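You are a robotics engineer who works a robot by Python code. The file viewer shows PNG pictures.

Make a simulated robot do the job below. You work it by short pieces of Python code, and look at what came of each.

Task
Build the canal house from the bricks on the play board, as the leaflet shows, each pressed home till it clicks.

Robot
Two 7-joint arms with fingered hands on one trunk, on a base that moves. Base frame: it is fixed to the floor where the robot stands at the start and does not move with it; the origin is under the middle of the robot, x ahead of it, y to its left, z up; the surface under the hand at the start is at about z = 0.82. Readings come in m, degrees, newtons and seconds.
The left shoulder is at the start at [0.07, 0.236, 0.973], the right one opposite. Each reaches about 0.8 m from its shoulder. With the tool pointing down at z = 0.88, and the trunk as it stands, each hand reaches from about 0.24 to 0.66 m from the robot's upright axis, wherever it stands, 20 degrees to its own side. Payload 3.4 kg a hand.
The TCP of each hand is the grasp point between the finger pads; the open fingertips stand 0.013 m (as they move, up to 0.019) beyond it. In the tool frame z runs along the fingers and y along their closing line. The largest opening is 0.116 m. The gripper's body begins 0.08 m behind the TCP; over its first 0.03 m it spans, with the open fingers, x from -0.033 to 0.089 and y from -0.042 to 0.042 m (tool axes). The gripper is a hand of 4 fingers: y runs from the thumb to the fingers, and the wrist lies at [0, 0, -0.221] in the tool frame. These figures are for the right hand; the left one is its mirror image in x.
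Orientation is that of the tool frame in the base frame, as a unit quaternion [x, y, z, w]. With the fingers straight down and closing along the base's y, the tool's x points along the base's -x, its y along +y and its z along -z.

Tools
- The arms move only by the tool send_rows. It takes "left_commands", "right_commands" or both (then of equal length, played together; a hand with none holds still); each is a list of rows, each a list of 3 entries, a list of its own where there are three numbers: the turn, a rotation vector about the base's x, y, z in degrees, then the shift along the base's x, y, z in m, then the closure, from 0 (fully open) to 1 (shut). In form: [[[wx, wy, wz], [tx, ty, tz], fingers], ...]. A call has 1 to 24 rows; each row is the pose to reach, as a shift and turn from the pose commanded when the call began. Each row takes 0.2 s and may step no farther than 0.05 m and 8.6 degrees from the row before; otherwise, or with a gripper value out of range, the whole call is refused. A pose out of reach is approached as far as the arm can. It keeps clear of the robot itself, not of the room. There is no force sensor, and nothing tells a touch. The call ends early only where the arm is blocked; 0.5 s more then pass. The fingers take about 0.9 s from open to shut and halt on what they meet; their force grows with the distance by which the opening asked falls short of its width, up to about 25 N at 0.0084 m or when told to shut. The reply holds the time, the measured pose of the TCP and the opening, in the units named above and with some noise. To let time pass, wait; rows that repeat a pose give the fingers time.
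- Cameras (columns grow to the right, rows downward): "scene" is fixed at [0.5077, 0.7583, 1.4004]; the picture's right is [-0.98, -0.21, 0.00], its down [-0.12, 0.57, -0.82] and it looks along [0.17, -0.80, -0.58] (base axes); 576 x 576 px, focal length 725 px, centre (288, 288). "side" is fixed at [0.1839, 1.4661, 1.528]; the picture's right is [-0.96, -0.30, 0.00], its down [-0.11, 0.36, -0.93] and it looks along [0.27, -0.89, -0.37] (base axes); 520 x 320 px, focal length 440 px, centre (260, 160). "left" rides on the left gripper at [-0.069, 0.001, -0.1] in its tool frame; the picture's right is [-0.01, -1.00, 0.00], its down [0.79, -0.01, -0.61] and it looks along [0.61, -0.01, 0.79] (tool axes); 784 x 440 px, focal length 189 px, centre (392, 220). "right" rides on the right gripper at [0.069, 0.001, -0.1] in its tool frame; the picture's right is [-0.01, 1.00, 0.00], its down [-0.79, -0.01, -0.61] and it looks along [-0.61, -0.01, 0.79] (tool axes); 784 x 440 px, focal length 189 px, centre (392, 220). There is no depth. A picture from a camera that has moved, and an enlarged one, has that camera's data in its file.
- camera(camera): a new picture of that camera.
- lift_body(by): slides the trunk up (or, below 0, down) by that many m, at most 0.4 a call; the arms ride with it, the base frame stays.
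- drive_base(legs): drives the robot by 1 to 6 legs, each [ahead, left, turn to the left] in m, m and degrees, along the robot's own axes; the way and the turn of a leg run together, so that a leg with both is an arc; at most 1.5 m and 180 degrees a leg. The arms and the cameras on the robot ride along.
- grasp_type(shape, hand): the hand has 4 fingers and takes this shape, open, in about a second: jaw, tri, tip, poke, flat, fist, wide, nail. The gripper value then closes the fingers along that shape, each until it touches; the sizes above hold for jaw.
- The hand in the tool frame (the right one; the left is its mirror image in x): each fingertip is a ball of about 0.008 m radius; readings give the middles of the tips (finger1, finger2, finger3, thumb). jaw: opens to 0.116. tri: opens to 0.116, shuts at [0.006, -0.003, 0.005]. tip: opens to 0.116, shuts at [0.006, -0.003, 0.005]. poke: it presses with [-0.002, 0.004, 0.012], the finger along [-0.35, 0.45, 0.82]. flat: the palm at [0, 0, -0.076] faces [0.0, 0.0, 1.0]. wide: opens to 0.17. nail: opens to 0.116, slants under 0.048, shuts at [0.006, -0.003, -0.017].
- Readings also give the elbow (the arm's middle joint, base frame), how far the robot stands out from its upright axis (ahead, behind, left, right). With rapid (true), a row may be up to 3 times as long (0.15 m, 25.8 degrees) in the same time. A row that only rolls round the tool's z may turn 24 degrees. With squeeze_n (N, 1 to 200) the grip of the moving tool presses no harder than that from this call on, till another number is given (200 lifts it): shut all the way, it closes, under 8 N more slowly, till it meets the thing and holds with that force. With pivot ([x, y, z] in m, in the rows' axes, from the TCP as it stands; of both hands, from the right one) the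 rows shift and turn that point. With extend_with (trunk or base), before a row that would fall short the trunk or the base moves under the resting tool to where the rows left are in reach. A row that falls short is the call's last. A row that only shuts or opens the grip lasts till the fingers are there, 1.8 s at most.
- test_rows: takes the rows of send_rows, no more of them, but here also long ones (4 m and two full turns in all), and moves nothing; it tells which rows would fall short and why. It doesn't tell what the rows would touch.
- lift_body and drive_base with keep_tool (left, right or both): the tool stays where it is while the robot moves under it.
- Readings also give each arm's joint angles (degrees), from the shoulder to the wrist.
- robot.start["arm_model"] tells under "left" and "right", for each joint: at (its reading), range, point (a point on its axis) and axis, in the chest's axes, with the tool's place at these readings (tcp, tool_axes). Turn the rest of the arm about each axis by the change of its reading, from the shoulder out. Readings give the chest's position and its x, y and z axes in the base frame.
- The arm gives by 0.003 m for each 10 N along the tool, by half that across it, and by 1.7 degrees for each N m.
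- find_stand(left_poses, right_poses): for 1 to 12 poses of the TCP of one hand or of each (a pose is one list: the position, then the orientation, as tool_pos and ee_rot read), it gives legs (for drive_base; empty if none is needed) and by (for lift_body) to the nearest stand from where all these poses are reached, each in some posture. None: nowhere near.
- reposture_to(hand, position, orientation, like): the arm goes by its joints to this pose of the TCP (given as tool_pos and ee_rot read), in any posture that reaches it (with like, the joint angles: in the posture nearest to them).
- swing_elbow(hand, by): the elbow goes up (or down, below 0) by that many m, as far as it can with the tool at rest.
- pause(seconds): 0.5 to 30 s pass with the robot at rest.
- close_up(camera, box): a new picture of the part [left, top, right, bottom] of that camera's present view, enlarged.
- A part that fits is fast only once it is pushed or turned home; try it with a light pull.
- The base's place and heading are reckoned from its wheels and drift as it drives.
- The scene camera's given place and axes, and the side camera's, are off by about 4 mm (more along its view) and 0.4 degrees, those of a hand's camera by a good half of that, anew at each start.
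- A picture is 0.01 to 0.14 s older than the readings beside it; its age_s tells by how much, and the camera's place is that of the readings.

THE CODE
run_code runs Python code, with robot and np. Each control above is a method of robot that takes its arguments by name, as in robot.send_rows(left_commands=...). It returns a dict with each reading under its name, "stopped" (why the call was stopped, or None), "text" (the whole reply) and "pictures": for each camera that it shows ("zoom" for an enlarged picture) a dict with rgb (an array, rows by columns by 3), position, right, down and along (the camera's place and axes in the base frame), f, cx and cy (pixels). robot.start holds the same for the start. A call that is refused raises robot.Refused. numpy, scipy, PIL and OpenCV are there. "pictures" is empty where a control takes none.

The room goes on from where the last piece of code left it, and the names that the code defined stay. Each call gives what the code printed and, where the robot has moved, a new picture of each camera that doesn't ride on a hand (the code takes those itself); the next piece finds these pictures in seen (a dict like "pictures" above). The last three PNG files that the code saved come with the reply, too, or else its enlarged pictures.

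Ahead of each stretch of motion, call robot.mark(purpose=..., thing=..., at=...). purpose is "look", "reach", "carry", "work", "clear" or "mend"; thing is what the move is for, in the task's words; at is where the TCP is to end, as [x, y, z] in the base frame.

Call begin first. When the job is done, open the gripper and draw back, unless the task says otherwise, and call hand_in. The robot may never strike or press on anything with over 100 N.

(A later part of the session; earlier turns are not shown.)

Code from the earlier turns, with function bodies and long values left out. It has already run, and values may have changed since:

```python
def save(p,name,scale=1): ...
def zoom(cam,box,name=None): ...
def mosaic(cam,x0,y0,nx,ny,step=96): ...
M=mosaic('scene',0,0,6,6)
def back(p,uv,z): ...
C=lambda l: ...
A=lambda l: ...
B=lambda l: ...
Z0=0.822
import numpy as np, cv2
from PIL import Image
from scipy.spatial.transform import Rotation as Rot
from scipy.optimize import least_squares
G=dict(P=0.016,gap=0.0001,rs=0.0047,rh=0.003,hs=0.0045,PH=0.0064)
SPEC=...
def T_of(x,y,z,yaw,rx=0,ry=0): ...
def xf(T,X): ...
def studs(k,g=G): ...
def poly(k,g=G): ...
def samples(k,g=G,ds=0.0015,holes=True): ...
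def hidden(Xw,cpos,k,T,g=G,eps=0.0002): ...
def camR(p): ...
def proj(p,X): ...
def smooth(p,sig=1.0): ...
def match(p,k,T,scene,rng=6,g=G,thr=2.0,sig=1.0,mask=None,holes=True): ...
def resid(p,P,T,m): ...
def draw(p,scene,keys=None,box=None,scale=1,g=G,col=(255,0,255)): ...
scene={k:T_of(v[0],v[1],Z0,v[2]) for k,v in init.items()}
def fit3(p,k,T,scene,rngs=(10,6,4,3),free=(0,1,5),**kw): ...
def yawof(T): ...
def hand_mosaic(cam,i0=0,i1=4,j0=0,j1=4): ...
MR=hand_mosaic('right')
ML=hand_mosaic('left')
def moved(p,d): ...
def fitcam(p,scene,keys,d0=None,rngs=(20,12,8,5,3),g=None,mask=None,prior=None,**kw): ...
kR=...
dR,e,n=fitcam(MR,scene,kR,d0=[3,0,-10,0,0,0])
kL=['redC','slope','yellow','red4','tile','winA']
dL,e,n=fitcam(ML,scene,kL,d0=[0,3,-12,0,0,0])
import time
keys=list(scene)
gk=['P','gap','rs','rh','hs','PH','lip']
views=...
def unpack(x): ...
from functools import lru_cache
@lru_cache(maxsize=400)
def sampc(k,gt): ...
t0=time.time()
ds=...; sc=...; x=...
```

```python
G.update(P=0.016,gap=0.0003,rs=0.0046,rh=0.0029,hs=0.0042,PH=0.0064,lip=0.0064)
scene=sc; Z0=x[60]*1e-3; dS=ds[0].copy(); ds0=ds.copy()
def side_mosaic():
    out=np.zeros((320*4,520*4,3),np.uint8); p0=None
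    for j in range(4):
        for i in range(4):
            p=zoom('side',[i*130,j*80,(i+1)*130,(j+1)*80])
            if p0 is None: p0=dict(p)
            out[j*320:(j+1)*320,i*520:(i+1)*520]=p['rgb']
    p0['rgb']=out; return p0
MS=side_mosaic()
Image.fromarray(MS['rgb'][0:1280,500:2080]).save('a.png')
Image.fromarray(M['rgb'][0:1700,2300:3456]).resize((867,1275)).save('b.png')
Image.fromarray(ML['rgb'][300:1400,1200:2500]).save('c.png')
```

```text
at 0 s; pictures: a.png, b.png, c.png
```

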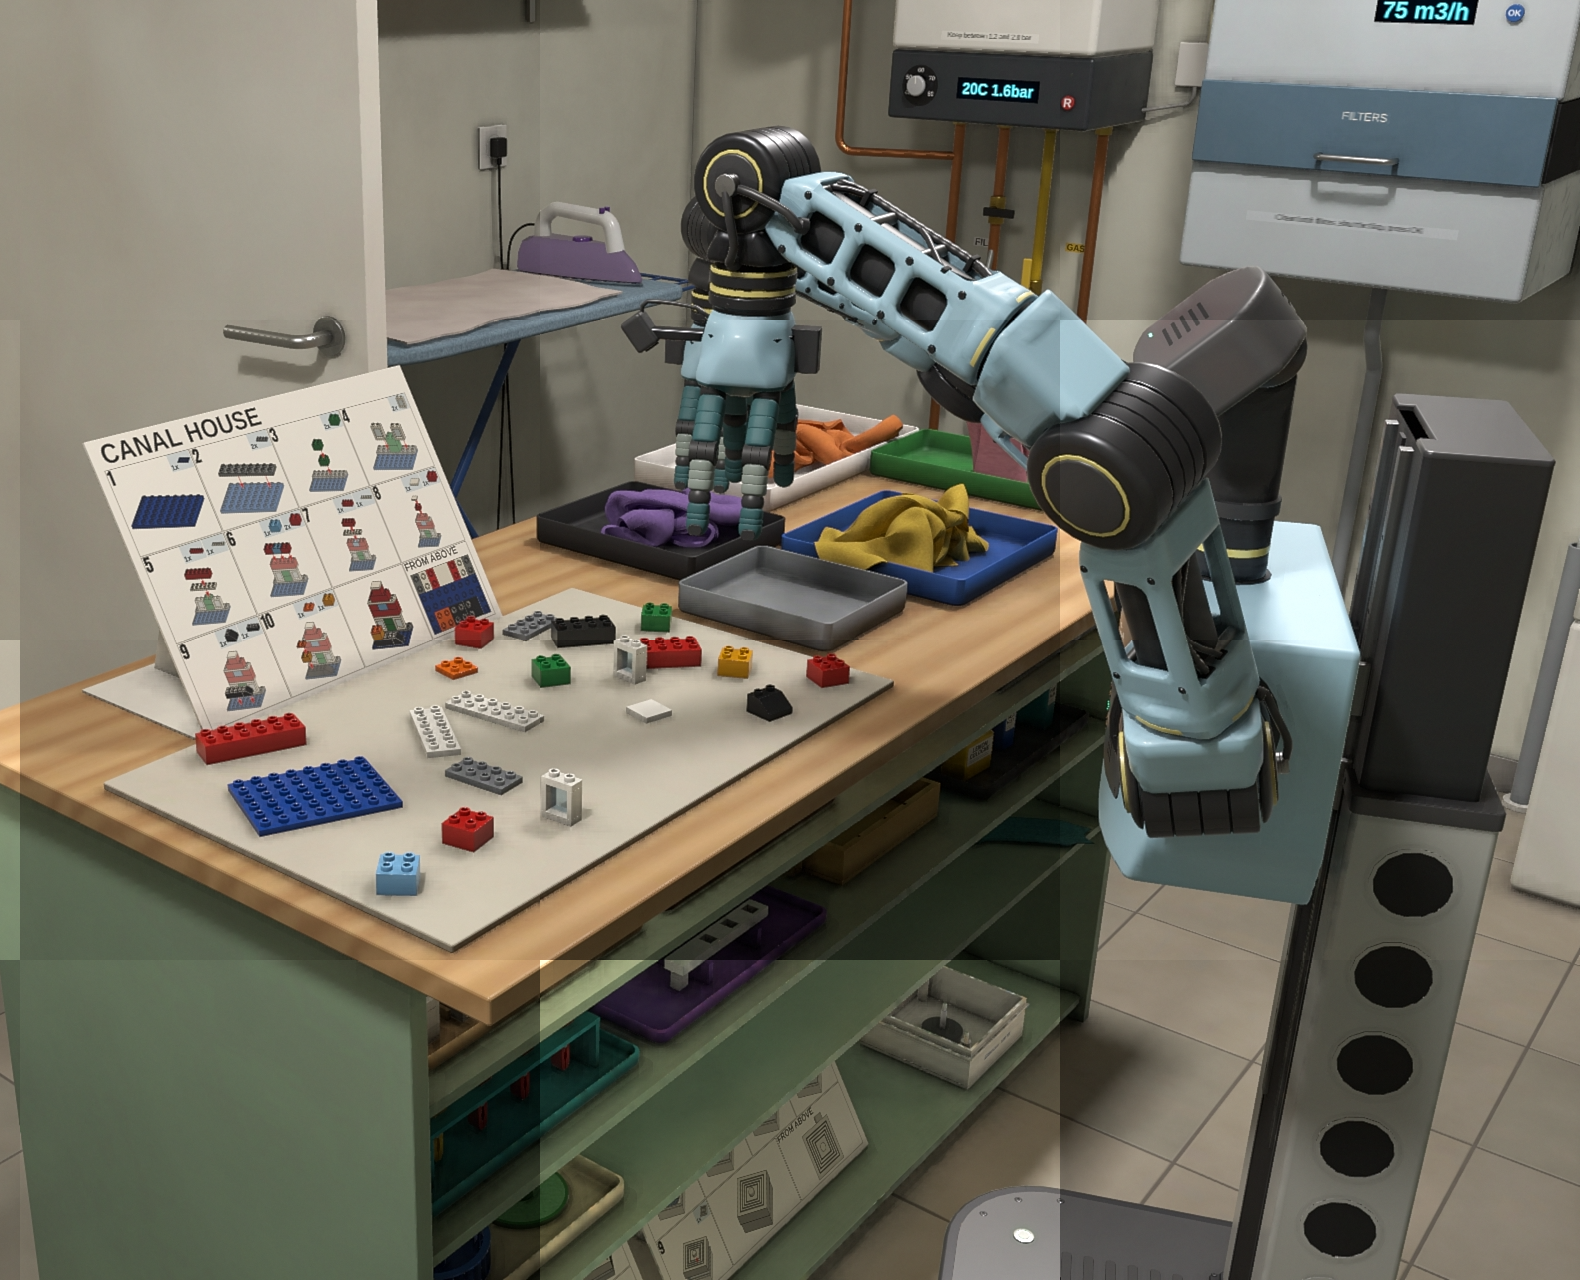

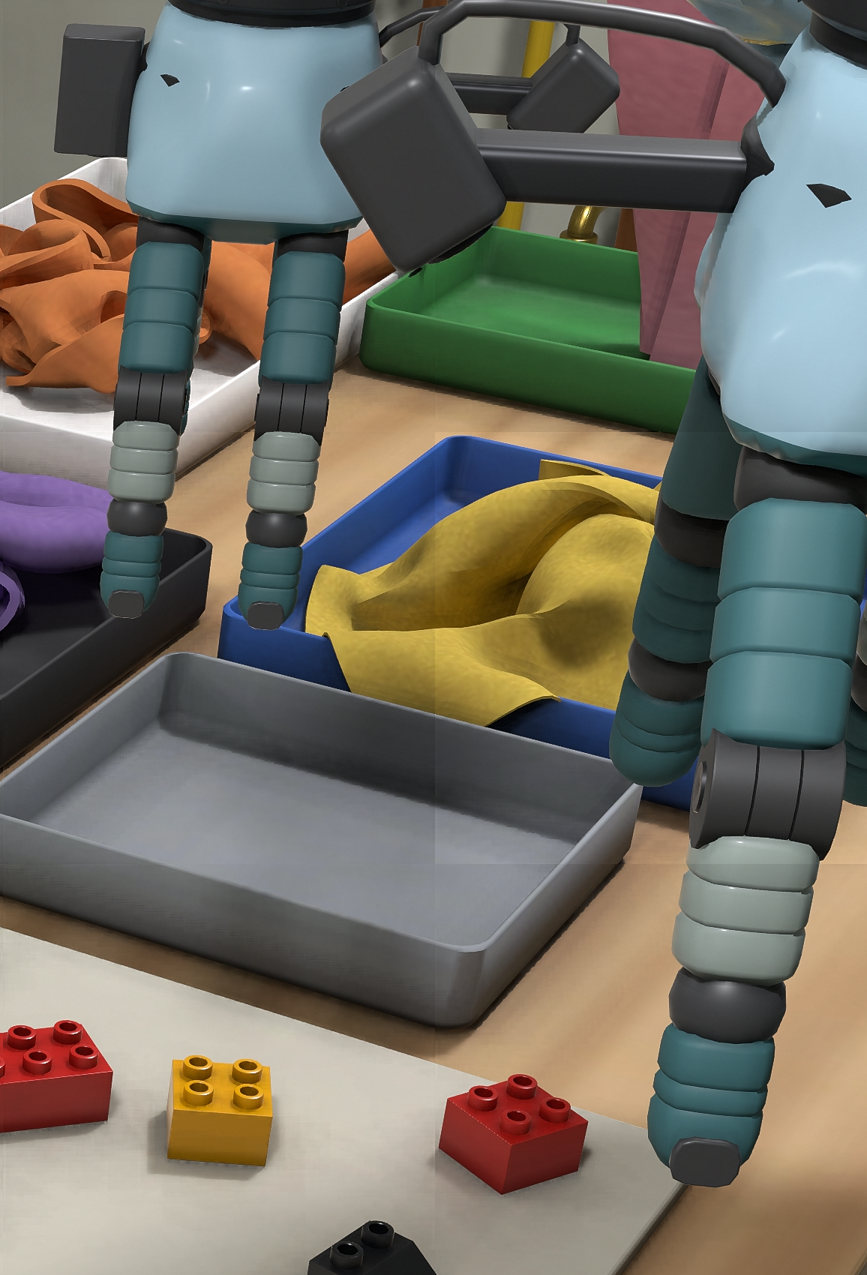

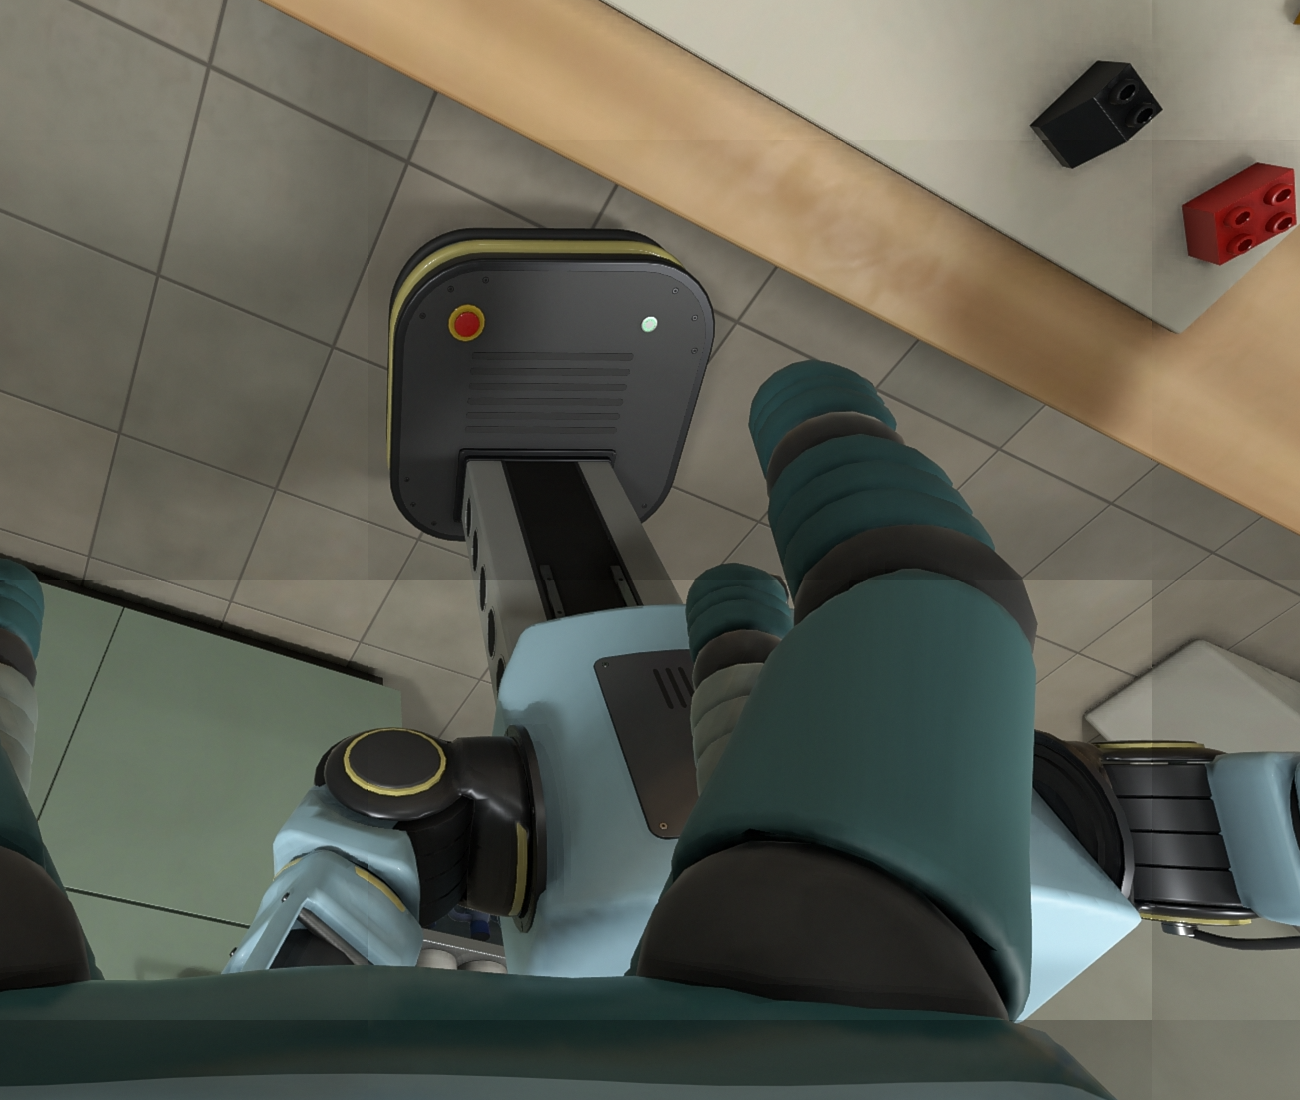

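```python
def ray(p,uv):
    d=np.array([(uv[0]-p['cx'])/p['f'],(uv[1]-p['cy'])/p['f'],1.])@camR(p).T
    return np.asarray(p['position'],float),d/np.linalg.norm(d)
def tri(*obs):
    A_=np.zeros((3,3));b=np.zeros(3)
    for p,uv in obs:
        o,d=ray(p,uv); Q=np.eye(3)-np.outer(d,d); A_+=Q; b+=Q@o
    X=np.linalg.solve(A_,b)
    return X,[float(np.linalg.norm(np.cross(X-ray(p,uv)[0],ray(p,uv)[1]))) for p,uv in obs]
dSide,e,n=fitcam(MS,scene,keys,rngs=(12,8,5,3,2),prior=np.array([.3]*6)); print(dSide,e,n)
MSc=moved(MS,dSide); MLc=moved(ML,ds0[2]); MRc=moved(MR,ds0[1]); Mc=moved(M,dS)
X,e=tri((MSc,(1523,1236)),(MLc,(1849,624))); print('light',X,e)
for nm,uv,z in [('front top',(1750,562),X[2]),('front low',(1750,530),0.05),('front mid',(1750,545),0.15),('left side',(1590,700),0.15),('right side',(1914,630),X[2])]:
    print(nm,back(MLc,uv,z))
th=np.radians(-22.3); U=np.array([np.cos(th),np.sin(th),0]); V=np.array([-np.sin(th),np.cos(th),0])
uvz=lambda X:np.array([X@U,X@V,X[2]])
zt=Z0-0.005
a=back(MLc,(1460,300),zt)[0]; b=back(MLc,(2500,835),zt)[0]; print('table edge',uvz(a),uvz(b))
print('table corner',uvz(back(MSc,(993,1000),zt)[0]))
cv_=uvz(back(MSc,(993,1000),zt)[0])[1]
# cabinet side panel front edge, assume it lies 0.03 inside the end
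for vv in (cv_-0.02,cv_-0.05):
  for uv in [(925,1000),(930,1270)]:
    o,d=ray(MSc,uv); t=(vv-o@V)/(d@V); print('panel',uvz(o+t*d))
print('far foot',uvz(back(MSc,(1588,1021),0)[0]))
print('chest low left corner',tri((MSc,(1625,877)),(MLc,(1722,930))))
# leaflet corners
print('leaflet tr',uvz(tri((MSc,(901,366)),(Mc,(1082,190)))[0]))
for k in keys: print(k,uvz(scene[k][:3,3]),round(yawof(scene[k])+22.3,1))
print('leaflet bl',uvz(back(Mc,(360,2052),Z0)[0]),'br',uvz(back(Mc,(1574,1250),Z0)[0]))
for nm,uv in [('fr',[300,182]),('nr',[541,252]),('n',[302,574]),('l',[0,414])]: print(nm,uvz(back(Mc,np.array(uv)*6,Z0)[0]))
```

```text
[-1.6011 -1.3062 -2.2326 -2.1589  2.1795  4.7685] 0.4152940547894201 7432
light [ 0.1402 -0.12    0.2459] [0.00038193535989587696, 0.0003819353598957319]
front top [[0.2172 0.0239 0.2459]]
front low [[ 0.2117 -0.0144  0.05  ]]
front mid [[0.2147 0.0051 0.15  ]]
left side [[-0.0135  0.2186  0.15  ]]
right side [[ 0.1326 -0.209   0.2459]]
table edge [0.3254 0.4635 0.823 ] [ 0.3237 -0.2809  0.823 ]
table corner [0.3199 0.6252 0.823 ]
panel [0.4064 0.6052 0.7762]
panel [0.4085 0.6052 0.5174]
panel [0.4355 0.5752 0.7487]
panel [0.4376 0.5752 0.4805]
far foot [ 0.4192 -0.8487  0.    ]
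chest low left corner (array([0.105 , 0.1384, 0.8254]), [0.0006071648279266018, 0.0006071648279266152])
leaflet tr [0.963  0.0442 1.0823]
base [0.638  0.4974 0.828 ] -115.0
red6 [0.7568 0.4642 0.828 ] -113.1
whiteA [0.6481 0.3335 0.828 ] 143.3
whiteB [0.636  0.2623 0.828 ] 184.5
grayA [0.5508 0.3742 0.828 ] 183.7
winA [0.4514 0.3864 0.828 ] 182.9
redA [0.4858 0.4673 0.828 ] -80.1
lblue [0.4776 0.5584 0.828 ] -142.0
redB [0.7768 0.1333 0.828 ] -74.7
grayB [0.7538 0.0669 0.828 ] -84.8
black4 [0.6906 0.0562 0.828 ] -128.2
greenB [ 0.6553 -0.027   0.828 ] -147.7
greenA [0.6482 0.1616 0.828 ] -122.6
orange [0.7353 0.207  0.828 ] -101.8
winB [0.591  0.1058 0.828 ] 171.7
tile [0.523  0.1649 0.828 ] -104.3
red4 [0.5861 0.0462 0.828 ] -133.3
yellow [0.5192 0.0228 0.828 ] -153.7
redC [ 0.435 -0.019  0.828] -118.6
slope [0.4361 0.0865 0.828 ] 168.8
leaflet bl [0.8089 0.4757 0.828 ] br [0.8044 0.056  0.828 ]
fr [ 0.8063 -0.0573  0.828 ]
nr [ 0.3861 -0.0718  0.828 ]
n [0.3831 0.5721 0.828 ]
l [0.7661 0.5978 0.828 ]
at 0 s; pictures: none, as the robot has not moved
```

```python
AM=robot.start['arm_model']
def fk(h,q,allp=False):
    m=AM[h]; T=np.eye(4); pts=[];ax=[]
    for i in range(7):
        a=np.array(m['axis'][i]); a=a/np.linalg.norm(a); p=np.array(m['point'][i])
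        pts.append(xf(T,p[None])[0]); ax.append(T[:3,:3]@a)
        Ti=np.eye(4); Ti[:3,:3]=Rot.from_rotvec(a*np.radians(q[i]-m['at'][i])).as_matrix(); Ti[:3,3]=p-Ti[:3,:3]@p
        T=T@Ti
    T0=np.eye(4); T0[:3,:3]=Rot.from_matrix(np.array(m['tool_axes']).T).as_matrix(); T0[:3,3]=m['tcp']
    return (T@T0,np.array(pts),np.array(ax)) if allp else T@T0
def ik(h,T,q0,it=60):
    q=np.array(q0,float); rg=np.array(AM[h]['range']); mid=rg.mean(1); hw=(rg[:,1]-rg[:,0])/2
    for i in range(it):
        Tc,pts,ax=fk(h,q,True)
        e=np.r_[T[:3,3]-Tc[:3,3],0.3*Rot.from_matrix(T[:3,:3]@Tc[:3,:3].T).as_rotvec()]
        J=np.vstack([np.cross(ax,Tc[:3,3]-pts).T,0.3*ax.T])
        Jp=J.T@np.linalg.inv(J@J.T+1e-4*np.eye(6))
        s=(q-mid)/hw; g=-np.sign(s)*abs(s)**5*0.15*(i<it-8)
        dq=Jp@e+(np.eye(7)-Jp@J)@g
        dq*=min(1,0.3/abs(dq).max()); q=np.clip(q+np.degrees(dq),rg[:,0],rg[:,1])
    return q,np.linalg.norm(e),np.minimum(q-rg[:,0],rg[:,1]-q).min()
def Rtool(h,psi):
    # psi: heading (deg) from the TCP to the hand camera, fingers down
    c=np.array([np.cos(np.radians(psi)),np.sin(np.radians(psi)),0]); xx=c if h=='right' else -c
    zz=np.array([0,0,-1.]); return np.array([xx,np.cross(zz,xx),zz]).T
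def Tt(h,pos,psi):
    T=np.eye(4); T[:3,:3]=Rtool(h,psi); T[:3,3]=pos; return T
ru,rv=0.16,0.265
tests={'left':[('base',(0.638,0.497,0.84),-115),('red6',(0.757,0.464,0.845),-113),('red6up',(0.757,0.464,0.92),-113),('whiteB',(0.636,0.262,0.84),4.5),('whiteB',(0.636,0.262,0.84),-175),('whiteA',(0.648,0.333,0.84),-37),('winA',(0.451,0.386,0.86),3),('lblue',(0.478,0.558,0.845),-52),('lo',(0.51,0.27,0.845),-90),('hi',(0.51,0.27,1.02),-90)],
'right':[('redB',(0.777,0.133,0.845),-165),('grayB',(0.754,0.067,0.84),-85),('orange',(0.735,0.207,0.84),-102),('redC',(0.435,-0.019,0.845),-118),('lo',(0.51,0.27,0.845),-90),('hi',(0.51,0.27,1.02),-90),('boat',(0.445,0.27,0.85),-90),('boathi',(0.445,0.27,0.95),-90)]}
for zc in (1.10,1.15,1.2):
    print('chest',zc)
    for h in tests:
        for nm,p,psi in tests[h]:
            q0=[70,60,-60,80,100,-90,0] if h=='left' else [70,60,-60,80,-80,90,0]
            q,e,mg=ik(h,Tt(h,np.array(p)-[ru,rv,zc],psi),q0)
            print('  ',h,nm,psi,np.round(q),round(e,4),round(mg),np.round(fk(h,q,True)[1][3]+[ru,rv,zc],2))
```

```text
chest 1.1
   left base -115 [ 82.  53. -87. 101.  85. -88.  23.] 0.0 27 [0.41 0.7  1.08]
   left red6 -113 [ 84.  27. -85.  58.  84. -89.   9.] 0.0 26 [0.48 0.6  1.08]
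   left red6up -113 [ 94.  27. -89.  58.  92. -94.   9.] 0.0 21 [0.48 0.6  1.12]
   left whiteB 4.5 [ 80.  13. -85.  82.  80. -92. 163.] 0.0 9 [0.5  0.53 1.06]
   left whiteB -175 [ 87.  13. -93.  82.  87. -86. -16.] 0.0 29 [0.5  0.53 1.08]
   left whiteA -37 [ 85.  25. -91.  88.  86. -87. 116.] 0.0 28 [0.49 0.59 1.08]
   left winA 3 [  66.   47.  -73.  140.   79. -102.  172.] 0.0536 0 [0.42 0.68 1.03]
   left lblue -52 [ 57.  88. -65. 139.  84. -86.  89.] 0.0 5 [0.26 0.77 1.09]
   left lo -90 [ 90.  21. -96. 113.  88. -84.  92.] 0.0 31 [0.49 0.57 1.1 ]
   left hi -90 [116.  21. -89. 107. 116. -92.  87.] 0.0 23 [0.47 0.57 1.22]
   right redB -165 [ 87.  11. -91.  41. -90.  86. 105.] 0.0 29 [0.5  0.   1.09]
   right grayB -85 [ 87.  27. -93.  60. -90.  85.  27.] 0.0 30 [ 0.48 -0.07  1.09]
   right orange -102 [ 88.   9. -95.  55. -89.  85.  57.] 0.0 30 [0.5  0.01 1.09]
   right redC -118 [ 50.  96. -60. 144. -96.  82.  82.] 0.0334 0 [ 0.24 -0.25  1.11]
   right lo -90 [  94.   18. -100.  111.  -89.   81.   93.] 0.0 33 [ 0.5  -0.03  1.12]
   right hi -90 [121.  18. -95. 105. -60.  88.  85.] 0.0 27 [ 0.46 -0.03  1.24]
   right boat -90 [  96.   17. -100.  123.  -89.   80.  105.] 0.0 21 [ 0.5  -0.03  1.13]
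   right boathi -90 [114.  19. -95. 122. -69.  81. 100.] 0.0 22 [ 0.47 -0.03  1.21]
chest 1.15
   left base -115 [ 73.  52. -84.  99.  79. -84.  22.] 0.0 31 [0.41 0.7  1.1 ]
   left red6 -113 [ 77.  25. -82.  56.  79. -85.   7.] 0.0 30 [0.48 0.59 1.1 ]
   left red6up -113 [ 87.  27. -87.  59.  87. -91.   9.] 0.0 24 [0.48 0.6  1.14]
   left whiteB 4.5 [ 68.  11. -78.  79.  67. -93. 160.] 0.0 12 [0.48 0.53 1.05]
   left whiteB -175 [ 79.  12. -92.  79.  80. -84. -17.] 0.0 31 [0.5  0.53 1.1 ]
   left whiteA -37 [ 76.  24. -88.  86.  78. -86. 115.] 0.0 29 [0.48 0.59 1.09]
   left winA 3 [  40.   43.  -60.  138.   61. -109.  172.] 0.0096 0 [0.38 0.67 1.  ]
   left lblue -52 [ 50.  86. -68. 136.  75. -80.  89.] 0.0 8 [0.27 0.77 1.13]
   left lo -90 [ 81.  21. -97. 111.  78. -84.  91.] 0.0 31 [0.49 0.57 1.1 ]
   left hi -90 [110.  21. -92. 111. 109. -89.  89.] 0.0 26 [0.48 0.57 1.24]
   right redB -165 [ 81.   9. -90.  37. -94.  82. 103.] 0.0 32 [0.5  0.02 1.11]
   right grayB -85 [ 81.  26. -92.  57. -94.  81.  26.] 0.0 34 [ 0.48 -0.06  1.11]
   right orange -102 [ 82.   8. -94.  51. -93.  81.  56.] 0.0 31 [0.5  0.02 1.11]
   right redC -118 [  44.   92.  -67.  144. -108.   76.   84.] 0.0105 0 [ 0.25 -0.25  1.15]
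   right lo -90 [  85.   18. -101.  109.  -98.   80.   93.] 0.0 35 [ 0.5  -0.03  1.12]
   right hi -90 [114.  19. -96. 109. -67.  85.  88.] 0.0 30 [ 0.47 -0.03  1.26]
   right boat -90 [  87.   17. -103.  121. -100.   80.  105.] 0.0 23 [ 0.5  -0.02  1.13]
   right boathi -90 [106.  18. -98. 123. -79.  80. 103.] 0.0 21 [ 0.49 -0.03  1.22]
chest 1.2
   left base -115 [ 65.  50. -82.  95.  73. -80.  21.] 0.0 35 [0.41 0.69 1.12]
   left red6 -113 [ 71.  22. -79.  50.  74. -81.   4.] 0.0 34 [0.48 0.58 1.12]
   left red6up -113 [ 80.  26. -84.  57.  82. -87.   8.] 0.0 28 [0.48 0.6  1.16]
   left whiteB 4.5 [ 57.   8. -71.  75.  56. -93. 155.] 0.0 17 [0.46 0.51 1.06]
   left whiteB -175 [ 71.  11. -90.  75.  73. -82. -19.] 0.0 33 [0.49 0.52 1.11]
   left whiteA -37 [ 68.  22. -85.  82.  71. -84. 113.] 0.0 31 [0.47 0.58 1.1 ]
   left winA 3 [  29.   42.  -59.  134.   48. -106.  167.] 0.0 5 [0.35 0.67 1.02]
   left lblue -52 [ 44.  82. -71. 132.  67. -74.  90.] 0.0 12 [0.28 0.77 1.16]
   left lo -90 [ 70.  21. -96. 107.  69. -84.  89.] 0.0 31 [0.48 0.57 1.11]
   left hi -90 [103.  21. -94. 113. 101. -86.  91.] 0.0 29 [0.49 0.57 1.26]
   right redB -165 [ 76.   3. -88.  26. -97.  78.  98.] 0.0 24 [0.49 0.04 1.13]
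   right grayB -85 [ 75.  23. -91.  51. -97.  77.  24.] 0.0 38 [ 0.48 -0.05  1.13]
   right orange -102 [ 76.   5. -93.  45. -97.  77.  53.] 0.0 28 [0.49 0.03 1.13]
   right redC -118 [  39.   87.  -72.  140. -117.   72.   85.] 0.0 4 [ 0.26 -0.24  1.18]
   right lo -90 [  77.   17. -102.  106. -106.   79.   91.] 0.0 36 [ 0.49 -0.03  1.13]
   right hi -90 [107.  19. -98. 111. -76.  83.  91.] 0.0 32 [ 0.49 -0.03  1.27]
   right boat -90 [  77.   17. -104.  117. -110.   80.  104.] 0.0 27 [ 0.49 -0.03  1.13]
   right boathi -90 [  96.   17. -100.  123.  -89.   80.  105.] 0.0 21 [ 0.5  -0.03  1.23]
at 0 s; pictures: none, as the robot has not moved
```

```python
hb=scene['base']
def house_uv(X,Y,z): 
    p=uvz(xf(hb,np.array([[X,Y,0]]))[0]); p[2]=z; return p
poses=[]
sym={k:(90 if SPEC[k][:2]==(2,2) and k!='slope' else 180) for k in keys}
for k in keys:
    if k=='base': continue
    p=uvz(scene[k][:3,3]); p[2]=Z0+0.013+(0.02 if 'win' in k else 0)
    poses.append((k,p,yawof(scene[k])+22.3,sym[k] if k!='slope' else 360))
poses+=[('lo',house_uv(-0.032,0.032,0.848),-115,360),('hi',house_uv(0,0.032,1.03),-115,360),('boat',house_uv(0,-0.032,0.85),-115,360)]
def evalstand(su,sv,hd,zc,verbose=False):
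    Rb=Rot.from_euler('z',hd,degrees=True).as_matrix()
    c=np.array([su,sv,zc])-Rb@np.array([0.0675,0.236,0]); worst=99
    for k,p,ya,sy in poses:
        pl=Rb.T@(p-c); best=None
        cand=[(ya-hd+sy*i+180)%360-180 for i in range(360//sy)]
        cand.sort(key=lambda a:abs((a+115+hd+180)%360-180))
        for psi in cand[:2]:
            q,e,mg=ik('left',Tt('left',pl,psi),[80,40,-85,90,85,-88,0],it=40)
            mg=mg-e*1000
            if best is None or mg>best[0]+8: best=(mg,psi,q)
        if verbose: print(k,pl.round(3),round(best[1]+hd),best[2].round(),round(best[0]))
        worst=min(worst,best[0])
    return worst,c
for cfg in [(0.265,0.24,-15,1.18),(0.265,0.24,-15,1.22),(0.25,0.25,-10,1.18)]:
    print(cfg,evalstand(*cfg,verbose=cfg==(0.265,0.24,-15,1.18)))
```

```text
red6 [ 0.484  0.58  -0.339] -113 [ 68.  63. -78.  46.  88. -78. -25.] 37
whiteA [ 0.413  0.425 -0.339] -37 [ 62.  81. -80. 101.  82. -74.  89.] 41
whiteB [ 0.42   0.354 -0.339] -176 [ 65.  75. -83. 107.  79. -76. -37.] 37
grayA [ 0.309  0.44  -0.339] -176 [ 57. 102. -84. 121.  82. -64. -50.] 23
winA [ 0.21   0.426 -0.319] -177 [ 54. 124. -89. 139.  80. -56. -53.] 5
redA [ 0.222  0.513 -0.339] -80 [ 55. 119. -92. 120.  89. -54.  26.] 24
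lblue [ 0.19   0.599 -0.339] -142 [ 60. 121. -97. 104.  98. -55. -57.] 26
redB [ 0.589  0.265 -0.339] -75 [ 73.  33. -83.  56.  79. -81.  54.] 34
grayB [ 0.584  0.195 -0.339] -85 [ 74.  26. -84.  58.  79. -81.  52.] 34
black4 [ 0.526  0.169 -0.339] -128 [ 74.  34. -88.  80.  78. -81.  23.] 34
greenB [ 0.514  0.079 -0.339] -148 [ 75.  22. -90.  77.  78. -82.  13.] 33
greenA [ 0.458  0.259 -0.339] -123 [ 70.  57. -86. 102.  77. -80.  28.] 35
orange [ 0.53   0.326 -0.339] -102 [ 71.  52. -83.  78.  80. -80.  29.] 35
winB [ 0.417  0.191 -0.319] -188 [ 74.  53. -90. 113.  76. -82. -23.] 31
tile [ 0.336  0.23  -0.339] -104 [ 63.  70. -87. 131.  68. -80.  64.] 13
red4 [ 0.428  0.132 -0.339] -133 [ 73.  41. -91. 106.  74. -82.  38.] 33
yellow [ 0.369  0.092 -0.339] -154 [ 73.  38. -95. 116.  71. -82.  31.] 28
redC [ 0.299  0.03  -0.339] -119 [ 73.  26. -99. 122.  69. -84.  84.] 22
slope [ 0.272  0.132 -0.339] -191 [ 68.  52. -97. 139.  62. -85.   3.] 5
lo [ 0.398  0.607 -0.332] -115 [ 62.  83. -80.  69.  93. -73. -25.] 42
hi [ 0.393  0.576 -0.15 ] -115 [  85.   89.  -72.   81.   88. -103.  -17.] 12
boat [ 0.33   0.587 -0.33 ] -115 [ 60.  98. -84.  89.  95. -67. -20.] 48
(0.265, 0.24, -15, 1.18) (np.float64(4.816785766522566), array([0.1387, 0.0295, 1.18  ]))
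(0.265, 0.24, -15, 1.22) (np.float64(8.794118359320391), array([0.1387, 0.0295, 1.22  ]))
(0.25, 0.25, -10, 1.18) (np.float64(6.0954669841326625), array([0.1425, 0.0293, 1.18  ]))
at 0 s; pictures: none, as the robot has not moved
```

```python
def show(r,h='left'):
    print('t',r['time'],'stopped',r['stopped'],'pos',r[h+'_tool_pos'],'rot',r[h+'_ee_rot'],'open',r[h+'_opening'],'q',r[h+'_joint angles'],'chest',r['chest position'])
robot.mark(purpose='reach',thing='grey plate, from a stand at the play board',at=[0.62,-0.04,1.15])
r=robot.lift_body(by=0.225,keep_tool='left'); show(r)
r=robot.drive_base(legs=[[0.145,0.028,-34.3]]); print(r['text'])
last=r
```

```text
t 3.8 stopped None pos [0.4076, 0.2547, 1.1505] rot [0.0, 1.0, 0.0, -0.002] open 0.1159 q [163.5, 46.1, -146.8, 110.1, 132.5, -84.4, 127.4] chest [0.0035, 0.0004, 1.1971]
time: 5.7
left_tool_pos: [0.6256, -0.0292, 1.1499]
left_ee_rot: [0.29, 0.957, 0.001, -0.002]
left_opening: 0.1159
left_shape: jaw
left_fingertips: [[-0.018, 0.0658, 0.0049], [0.0191, 0.0662, 0.0043], [0.019, -0.0658, 0.0052], [-0.0193, -0.0662, 0.0051]]
left_joint angles: [163.9, 46.2, -146.8, 110.3, 132.6, -84.6, 127.6]
left_elbow: [0.5003, 0.2543, 1.3823]
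right_tool_pos: [0.4805, -0.4366, 1.2785]
right_ee_rot: [0.29, 0.957, 0.001, -0.002]
right_opening: 0.1159
right_shape: jaw
right_fingertips: [[0.0191, 0.0662, 0.0048], [-0.0191, 0.0656, 0.0046], [-0.0194, -0.0656, 0.0059], [0.019, -0.0661, 0.0046]]
right_joint angles: [128.6, 21.2, -97.7, 55.3, -63.0, 115.3, 127.7]
right_elbow: [0.2025, -0.4261, 1.359]
trunk travel left (down, up): [-0.703, 0.237]
robot x, y, heading: [0.1457, -0.0155, -33.8]
stands out: [0.565, 0.263, 0.501, 0.377]
chest position: [0.1495, -0.0172, 1.1953]
chest axes: [[0.8317, -0.5553, -0.0051], [0.5553, 0.8317, -0.0001], [0.0043, -0.0027, 1.0]]
at 6 s; pictures: scene, side
```

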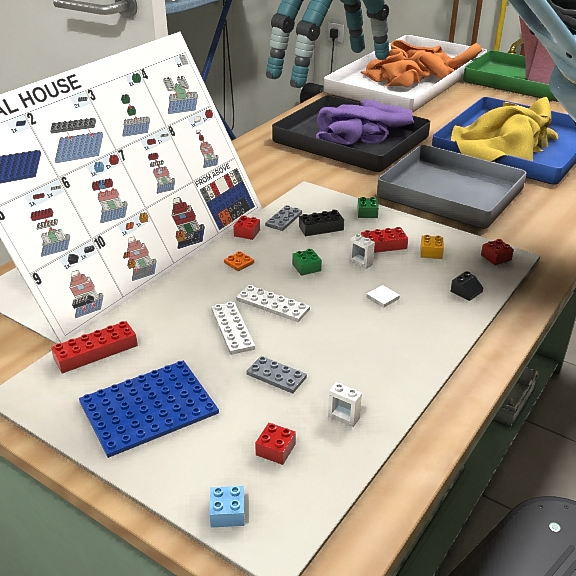

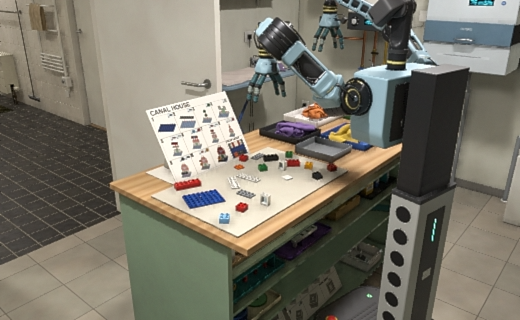

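```python
def Tcam(p):
    T=np.eye(4); T[:3,:3]=camR(p); T[:3,3]=p['position']; return T
def withT(p,T):
    q=dict(p); q['R']=T[:3,:3].copy(); q['position']=T[:3,3].copy(); return q
def Tread(r,h='left'):
    T=np.eye(4); T[:3,:3]=Rot.from_quat(r[h+'_ee_rot']).as_matrix(); T[:3,3]=r[h+'_tool_pos']; return T
def vec(T): return np.r_[T[:3,3]*1e3,np.degrees(Rot.from_matrix(T[:3,:3]).as_rotvec())]
def unvec(v):
    T=np.eye(4); T[:3,3]=np.array(v[:3])*1e-3; T[:3,:3]=Rot.from_rotvec(np.radians(v[3:])).as_matrix(); return T
inv=np.linalg.inv
H1=hand_mosaic('left')
print(vec(inv(Tread(last))@Tcam(H1)), vec(inv(Tread(robot.start))@Tcam(ML)))
d,e,n=fitcam(H1,scene,[k for k in keys],rngs=(25,15,8,5,3)); print(d,e,n)
Image.fromarray(draw(moved(H1,d),scene,scale=0.5)).save('a.png')
```

```text
[ -68.729     0.5516 -100.4036  -29.0688   29.322   -86.9998] [ -69.3985    1.8    -100.839   -29.0625   29.4118  -87.0642]
[ 0.682  -3.3792  1.2777  0.8031  0.8539 -8.6492] 0.2835975450607942 6999
at 6 s; pictures: a.png
```

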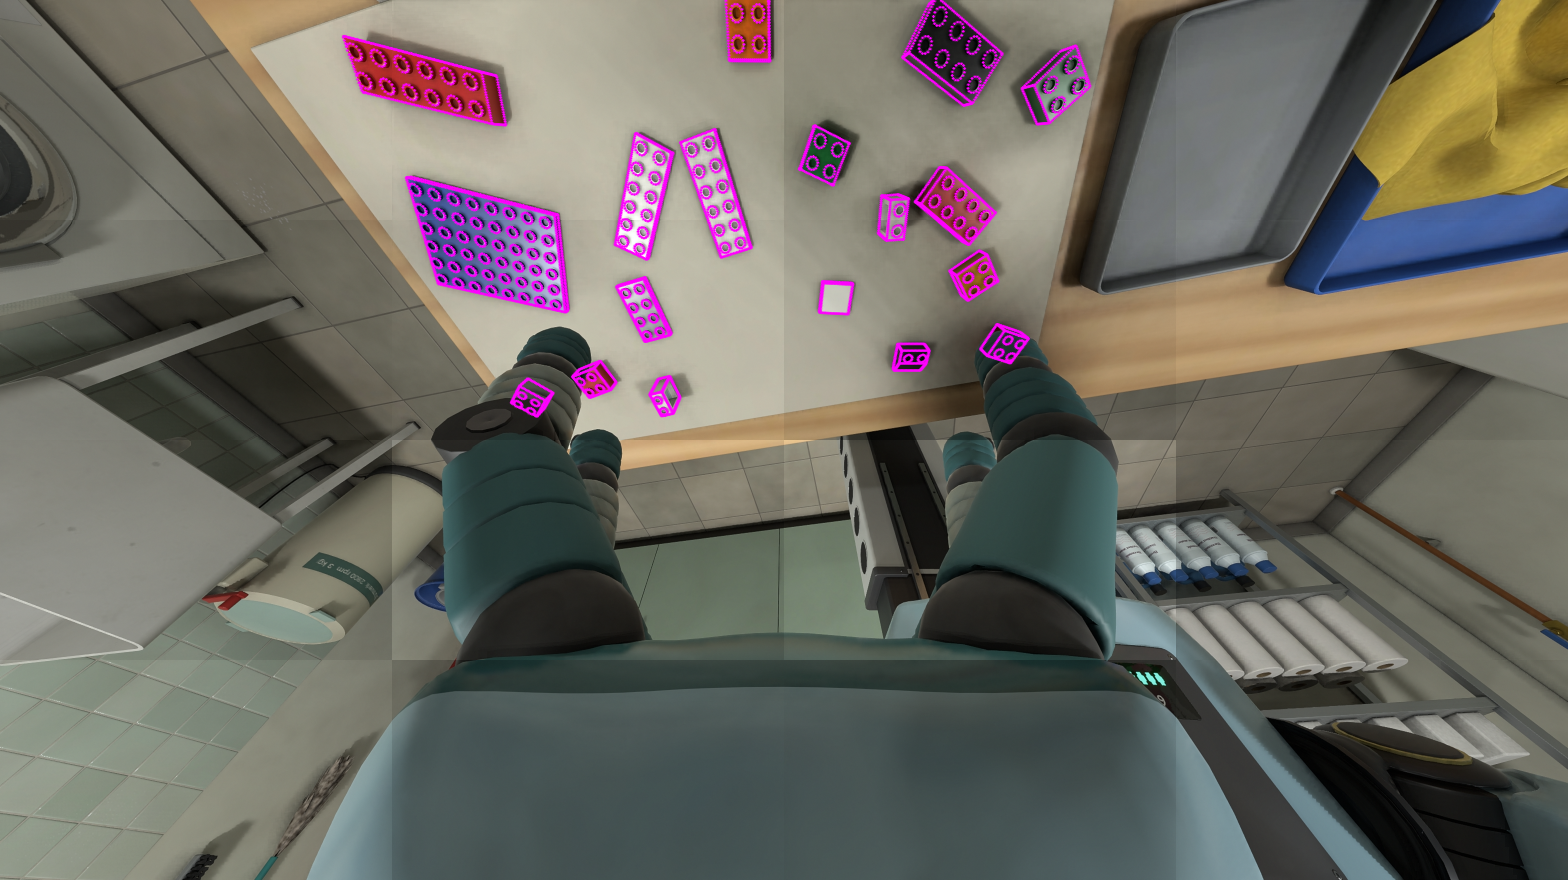

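```python
from scipy.interpolate import PchipInterpolator
S=dict(cmd=Tread(last),grip=0.0,last=last)
S['cmd'][:3,:3]=Rtool('left',-33.75)
LOG=[]
def psi_of(T): return np.degrees(np.arctan2(-T[1,0],-T[0,0]))
def wrap(a): return (a+180)%360-180
def clos(op): return float(np.clip(1-op/0.116,0,1))
def path(Tg,via=(),grip=None,n=None,vmax=0.045,wmax=8.0,gspan=(0.0,0.8),rspan=(0,1),T0=None,g0=None,turn=None):
    """smooth path from the commanded pose through via points to Tg; list of (T,closure)"""
    T0=S['cmd'] if T0 is None else T0; g0=S['grip'] if g0 is None else g0; grip=g0 if grip is None else grip
    P=np.array([T0[:3,3],*via,Tg[:3,3]],float)
    rv=Rot.from_matrix(Tg[:3,:3]@T0[:3,:3].T).as_rotvec()
    if turn is not None and rv[2]*turn<0: rv=rv*(1-2*np.pi/np.linalg.norm(rv))
    seg=np.maximum(np.linalg.norm(np.diff(P,axis=0),axis=1),1e-6); s=np.r_[0,np.cumsum(np.sqrt(seg))]; s/=s[-1]
    f=PchipInterpolator(s,P) if len(P)>2 else (lambda t:P[0]+np.multiply.outer(t,P[1]-P[0]))
    tt=np.linspace(0,1,400); X=f(tt); Ls=np.r_[0,np.cumsum(np.linalg.norm(np.diff(X,axis=0),axis=1))]
    if Ls[-1]<1e-6: Ls=tt*1e-6
    def ease(t,a=0.22):
        v=1/(1-a); return np.where(t<a,v*t*t/(2*a),np.where(t>1-a,1-v*(1-t)**2/(2*a),v*(t-a/2)))
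    for N in ([n] if n else range(1,60)):
        t=np.arange(1,N+1)/N; e=ease(t)
        Xs=f(np.interp(e*Ls[-1],Ls,tt)); er=ease(np.clip((t-rspan[0])/(rspan[1]-rspan[0]),0,1),0.15)
        st=np.linalg.norm(np.diff(np.vstack([P[0],Xs]),axis=0),axis=1).max(); sr=np.diff(np.r_[0,er]).max()*np.degrees(np.linalg.norm(rv))
        if st<=vmax and sr<=wmax: break
    out=[]
    for i in range(N):
        T=np.eye(4); T[:3,3]=Xs[i]; T[:3,:3]=Rot.from_rotvec(rv*er[i]).as_matrix()@T0[:3,:3]
        out.append((T,g0+(grip-g0)*float(np.clip((t[i]-gspan[0])/(gspan[1]-gspan[0]),0,1))))
    return out
def rows_of(pl,T0):
    rows=[]; prev=np.zeros(3)
    for T,g in pl:
        rv=Rot.from_matrix(T[:3,:3]@T0[:3,:3].T).as_rotvec(); a=np.linalg.norm(rv)
        if a>1e-6:
            alt=rv*(1-2*np.pi/a)
            if np.linalg.norm(alt-prev)<np.linalg.norm(rv-prev): rv=alt
        prev=rv
        rows.append([[float(v) for v in np.degrees(rv)],[float(v) for v in T[:3,3]-T0[:3,3]],float(g)])
    return rows
def test(pl):
    if len(pl)>24: pl=pl[1::2]+([pl[-1]] if len(pl)%2 else [])
    return robot.test_rows(left_commands=rows_of(pl,S['cmd']))['text']
def run(pl,quiet=False,**kw):
    nch=int(np.ceil(len(pl)/24)); sz=int(np.ceil(len(pl)/nch))
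    for i in range(0,len(pl),sz):
        ch=pl[i:i+sz]
        r=robot.send_rows(left_commands=rows_of(ch,S['cmd']),**kw)
        S['cmd']=ch[-1][0].copy(); S['grip']=ch[-1][1]; S['last']=r
        if r['stopped']:
            print(r['text']); raise RuntimeError('stopped')
    d=vec(Tread(r)@inv(S['cmd'])); d[:3]=(Tread(r)[:3,3]-S['cmd'][:3,3])*1e3
    if not quiet: print('t',r['time'],'n',len(pl),'pos',r['left_tool_pos'],'meas-cmd',d.round(1),'open',r['left_opening'],'q',np.round(r['left_joint angles']),'chestz',r['chest position'][2])
    return r
for k,psi in [('grayB',yawof(scene['grayB'])),('grayA',yawof(scene['grayA'])-180),('grayA',yawof(scene['grayA']))]:
    Tg=Tt('left',scene[k][:3,3]+[0,0,0.014],psi)
    pl=path(Tg,via=[Tg[:3,3]+[0,0,0.06]],grip=clos(0.046)); print(k,psi,len(pl),test(pl))
```

```text
grayB -107.12004201227556 12 every row is in reach
left fingertips at the last pose, as now bent (base frame): [[0.778, -0.26, 0.838], [0.789, -0.224, 0.838], [0.663, -0.185, 0.838], [0.652, -0.222, 0.838]]
grayA -18.584726948186784 11 every row is in reach
left fingertips at the last pose, as now bent (base frame): [[0.688, 0.195, 0.838], [0.652, 0.207, 0.838], [0.61, 0.082, 0.838], [0.646, 0.07, 0.838]]
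grayA 161.41527305181322 25 every row is in reach
left fingertips at the last pose, as now bent (base frame): [[0.61, 0.082, 0.838], [0.646, 0.07, 0.838], [0.688, 0.195, 0.838], [0.652, 0.207, 0.838]]
at 6 s; pictures: scene, side
```

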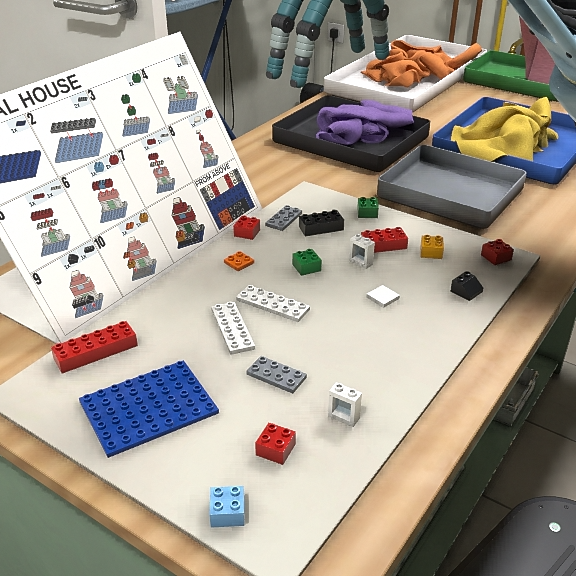

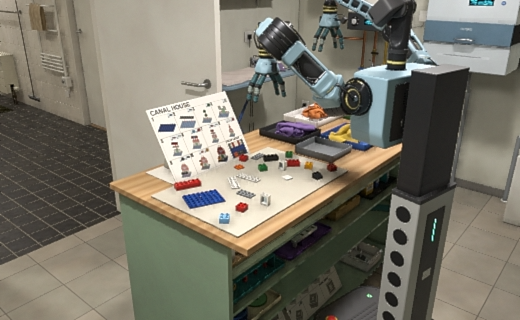

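```python
LOG.append(dict(cmd=S['cmd'].copy(),read=Tread(last),rep=Tcam(H1),fit=Tcam(moved(H1,d))))
T_WB=Tcam(moved(H1,d))@inv(Tcam(H1)); print(vec(T_WB))
def flat(T):
    return T_of(*T[:3,3],np.radians(yawof(T)))
def toB(pos,psi,T_WB_=None):
    Tw=T_WB if T_WB_ is None else T_WB_
    return Tt('left',xf(inv(Tw),np.array(pos)[None])[0],psi-yawof(Tw))
k='grayA'
Tg=toB(scene[k][:3,3]+[0,0,0.045],yawof(scene[k])-180)
robot.mark(purpose='reach',thing='grey 2x4 plate',at=[float(v) for v in Tg[:3,3]-[0,0,0.03]])
r=run(path(Tg,via=[Tg[:3,3]+[0,-0.01,0.06]],grip=clos(0.046)))
print(r['left_fingertips'],r['left_elbow'])
H=hand_mosaic('left')
Hn=withT(H,T_WB@Tcam(H))
d,e,n=fitcam(Hn,scene,['grayA','winA','redA','tile','whiteA','whiteB','lblue','base'],rngs=(25,15,8,5,3)); print(d,e,n)
Image.fromarray(draw(moved(Hn,d),scene,scale=0.5)).save('a.png')
```

```text
[ 0.2261  3.5373  1.9182  0.046   0.0489 -0.4956]
t 9.0 n 10 pos [0.6477, 0.1424, 0.873] meas-cmd [-1.8  2.4  1.5  0.1 -0.  -0.1] open 0.0465 q [ 110.  100. -128.  123.   77.  -77.  131.] chestz 1.1972
[[-0.0191, 0.0317, 0.005], [0.0191, 0.0308, 0.005], [0.0191, -0.0313, 0.0051], [-0.0194, -0.0309, 0.005]] [0.4712, 0.3804, 1.1735]
[-1.4738  0.157   0.077   0.1173 -1.4382 -0.2425] 0.3690258467489906 2261
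at 9 s; pictures: scene, side, a.png
```

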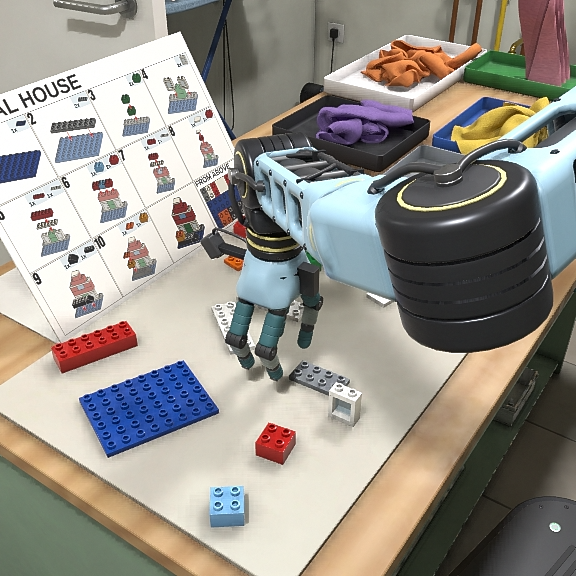

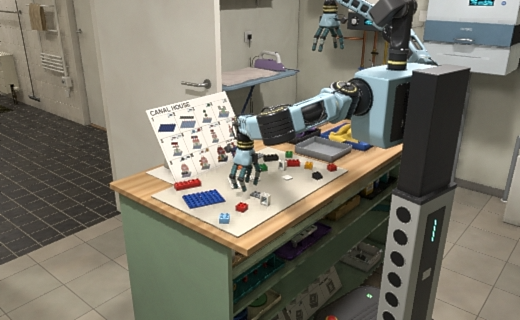

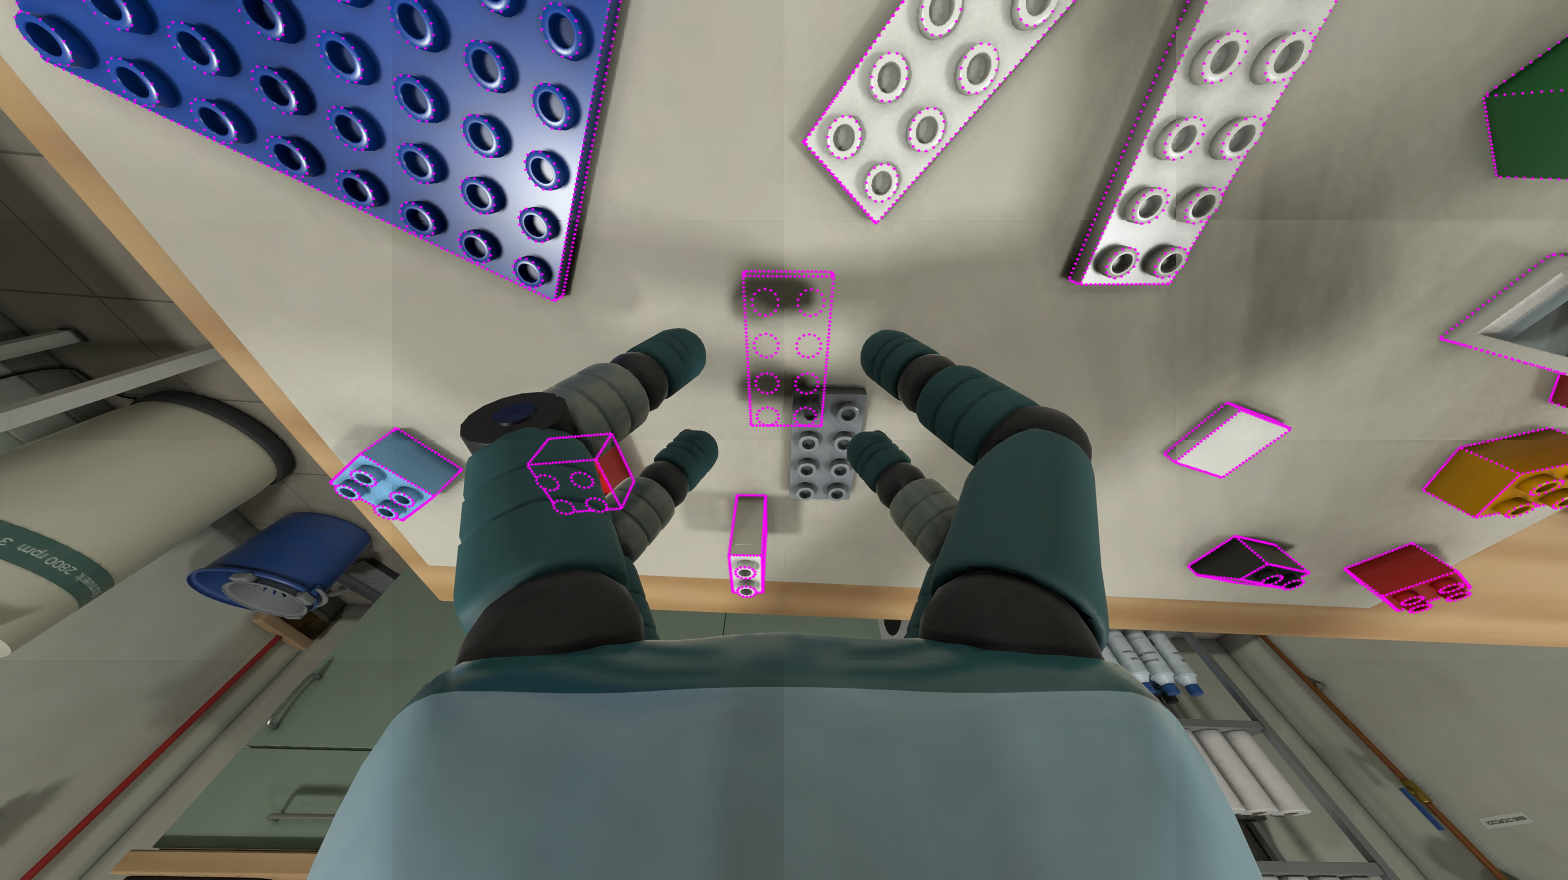

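```python
Hc=moved(Hn,d)
X=back(Hc,np.array([[795,393],[868,393],[850,499],[790,499]])*2,Z0+0.0064); print(X)
old=scene['grayA'].copy()
scene['grayA']=T_of(X[:,0].mean(),X[:,1].mean(),Z0,np.radians(yawof(old)))
scene['grayA'],e,n=fit3(Hc,'grayA',scene['grayA'],scene); print(scene['grayA'][:3,3],yawof(scene['grayA']),e,n,scene['grayA'][:3,3]-old[:3,3])
def scene_view(keys_or_pts,pad=25,cam='scene'):
    """6x mosaic of the scene camera around the given points, with its calibrated pose"""
    uv=proj(Mc,keys_or_pts)/6
    lo=np.maximum(uv.min(0)-pad,0); hi=np.minimum(uv.max(0)+pad,576)
    n=np.minimum(np.ceil((hi-lo)/96),6).astype(int); o=np.clip(np.round((lo+hi)/2-n*48),0,576-n*96).astype(int)
    p=mosaic('scene',int(o[0]),int(o[1]),int(n[0]),int(n[1]))
    return withT(p,Tcam(Mc))
Sv=scene_view(np.array([scene[k][:3,3] for k in ['grayA','base','winA','lblue']]+[[0.65,0.14,1.05]]),pad=30)
Image.fromarray(draw(Sv,scene,scale=0.6)).save('a.png')
Image.fromarray(draw(Hc,scene,box=[900,500,2300,1300])).save('b.png')
```

```text
[[0.6365 0.1386 0.8344]
 [0.627  0.1094 0.8344]
 [0.5666 0.13   0.8344]
 [0.5763 0.1599 0.8344]]
[0.6014 0.1349 0.828 ] 161.002223021907 0.23197305307256816 394 [-0.0502 -0.0023  0.    ]
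at 9 s; pictures: a.png, b.png
```

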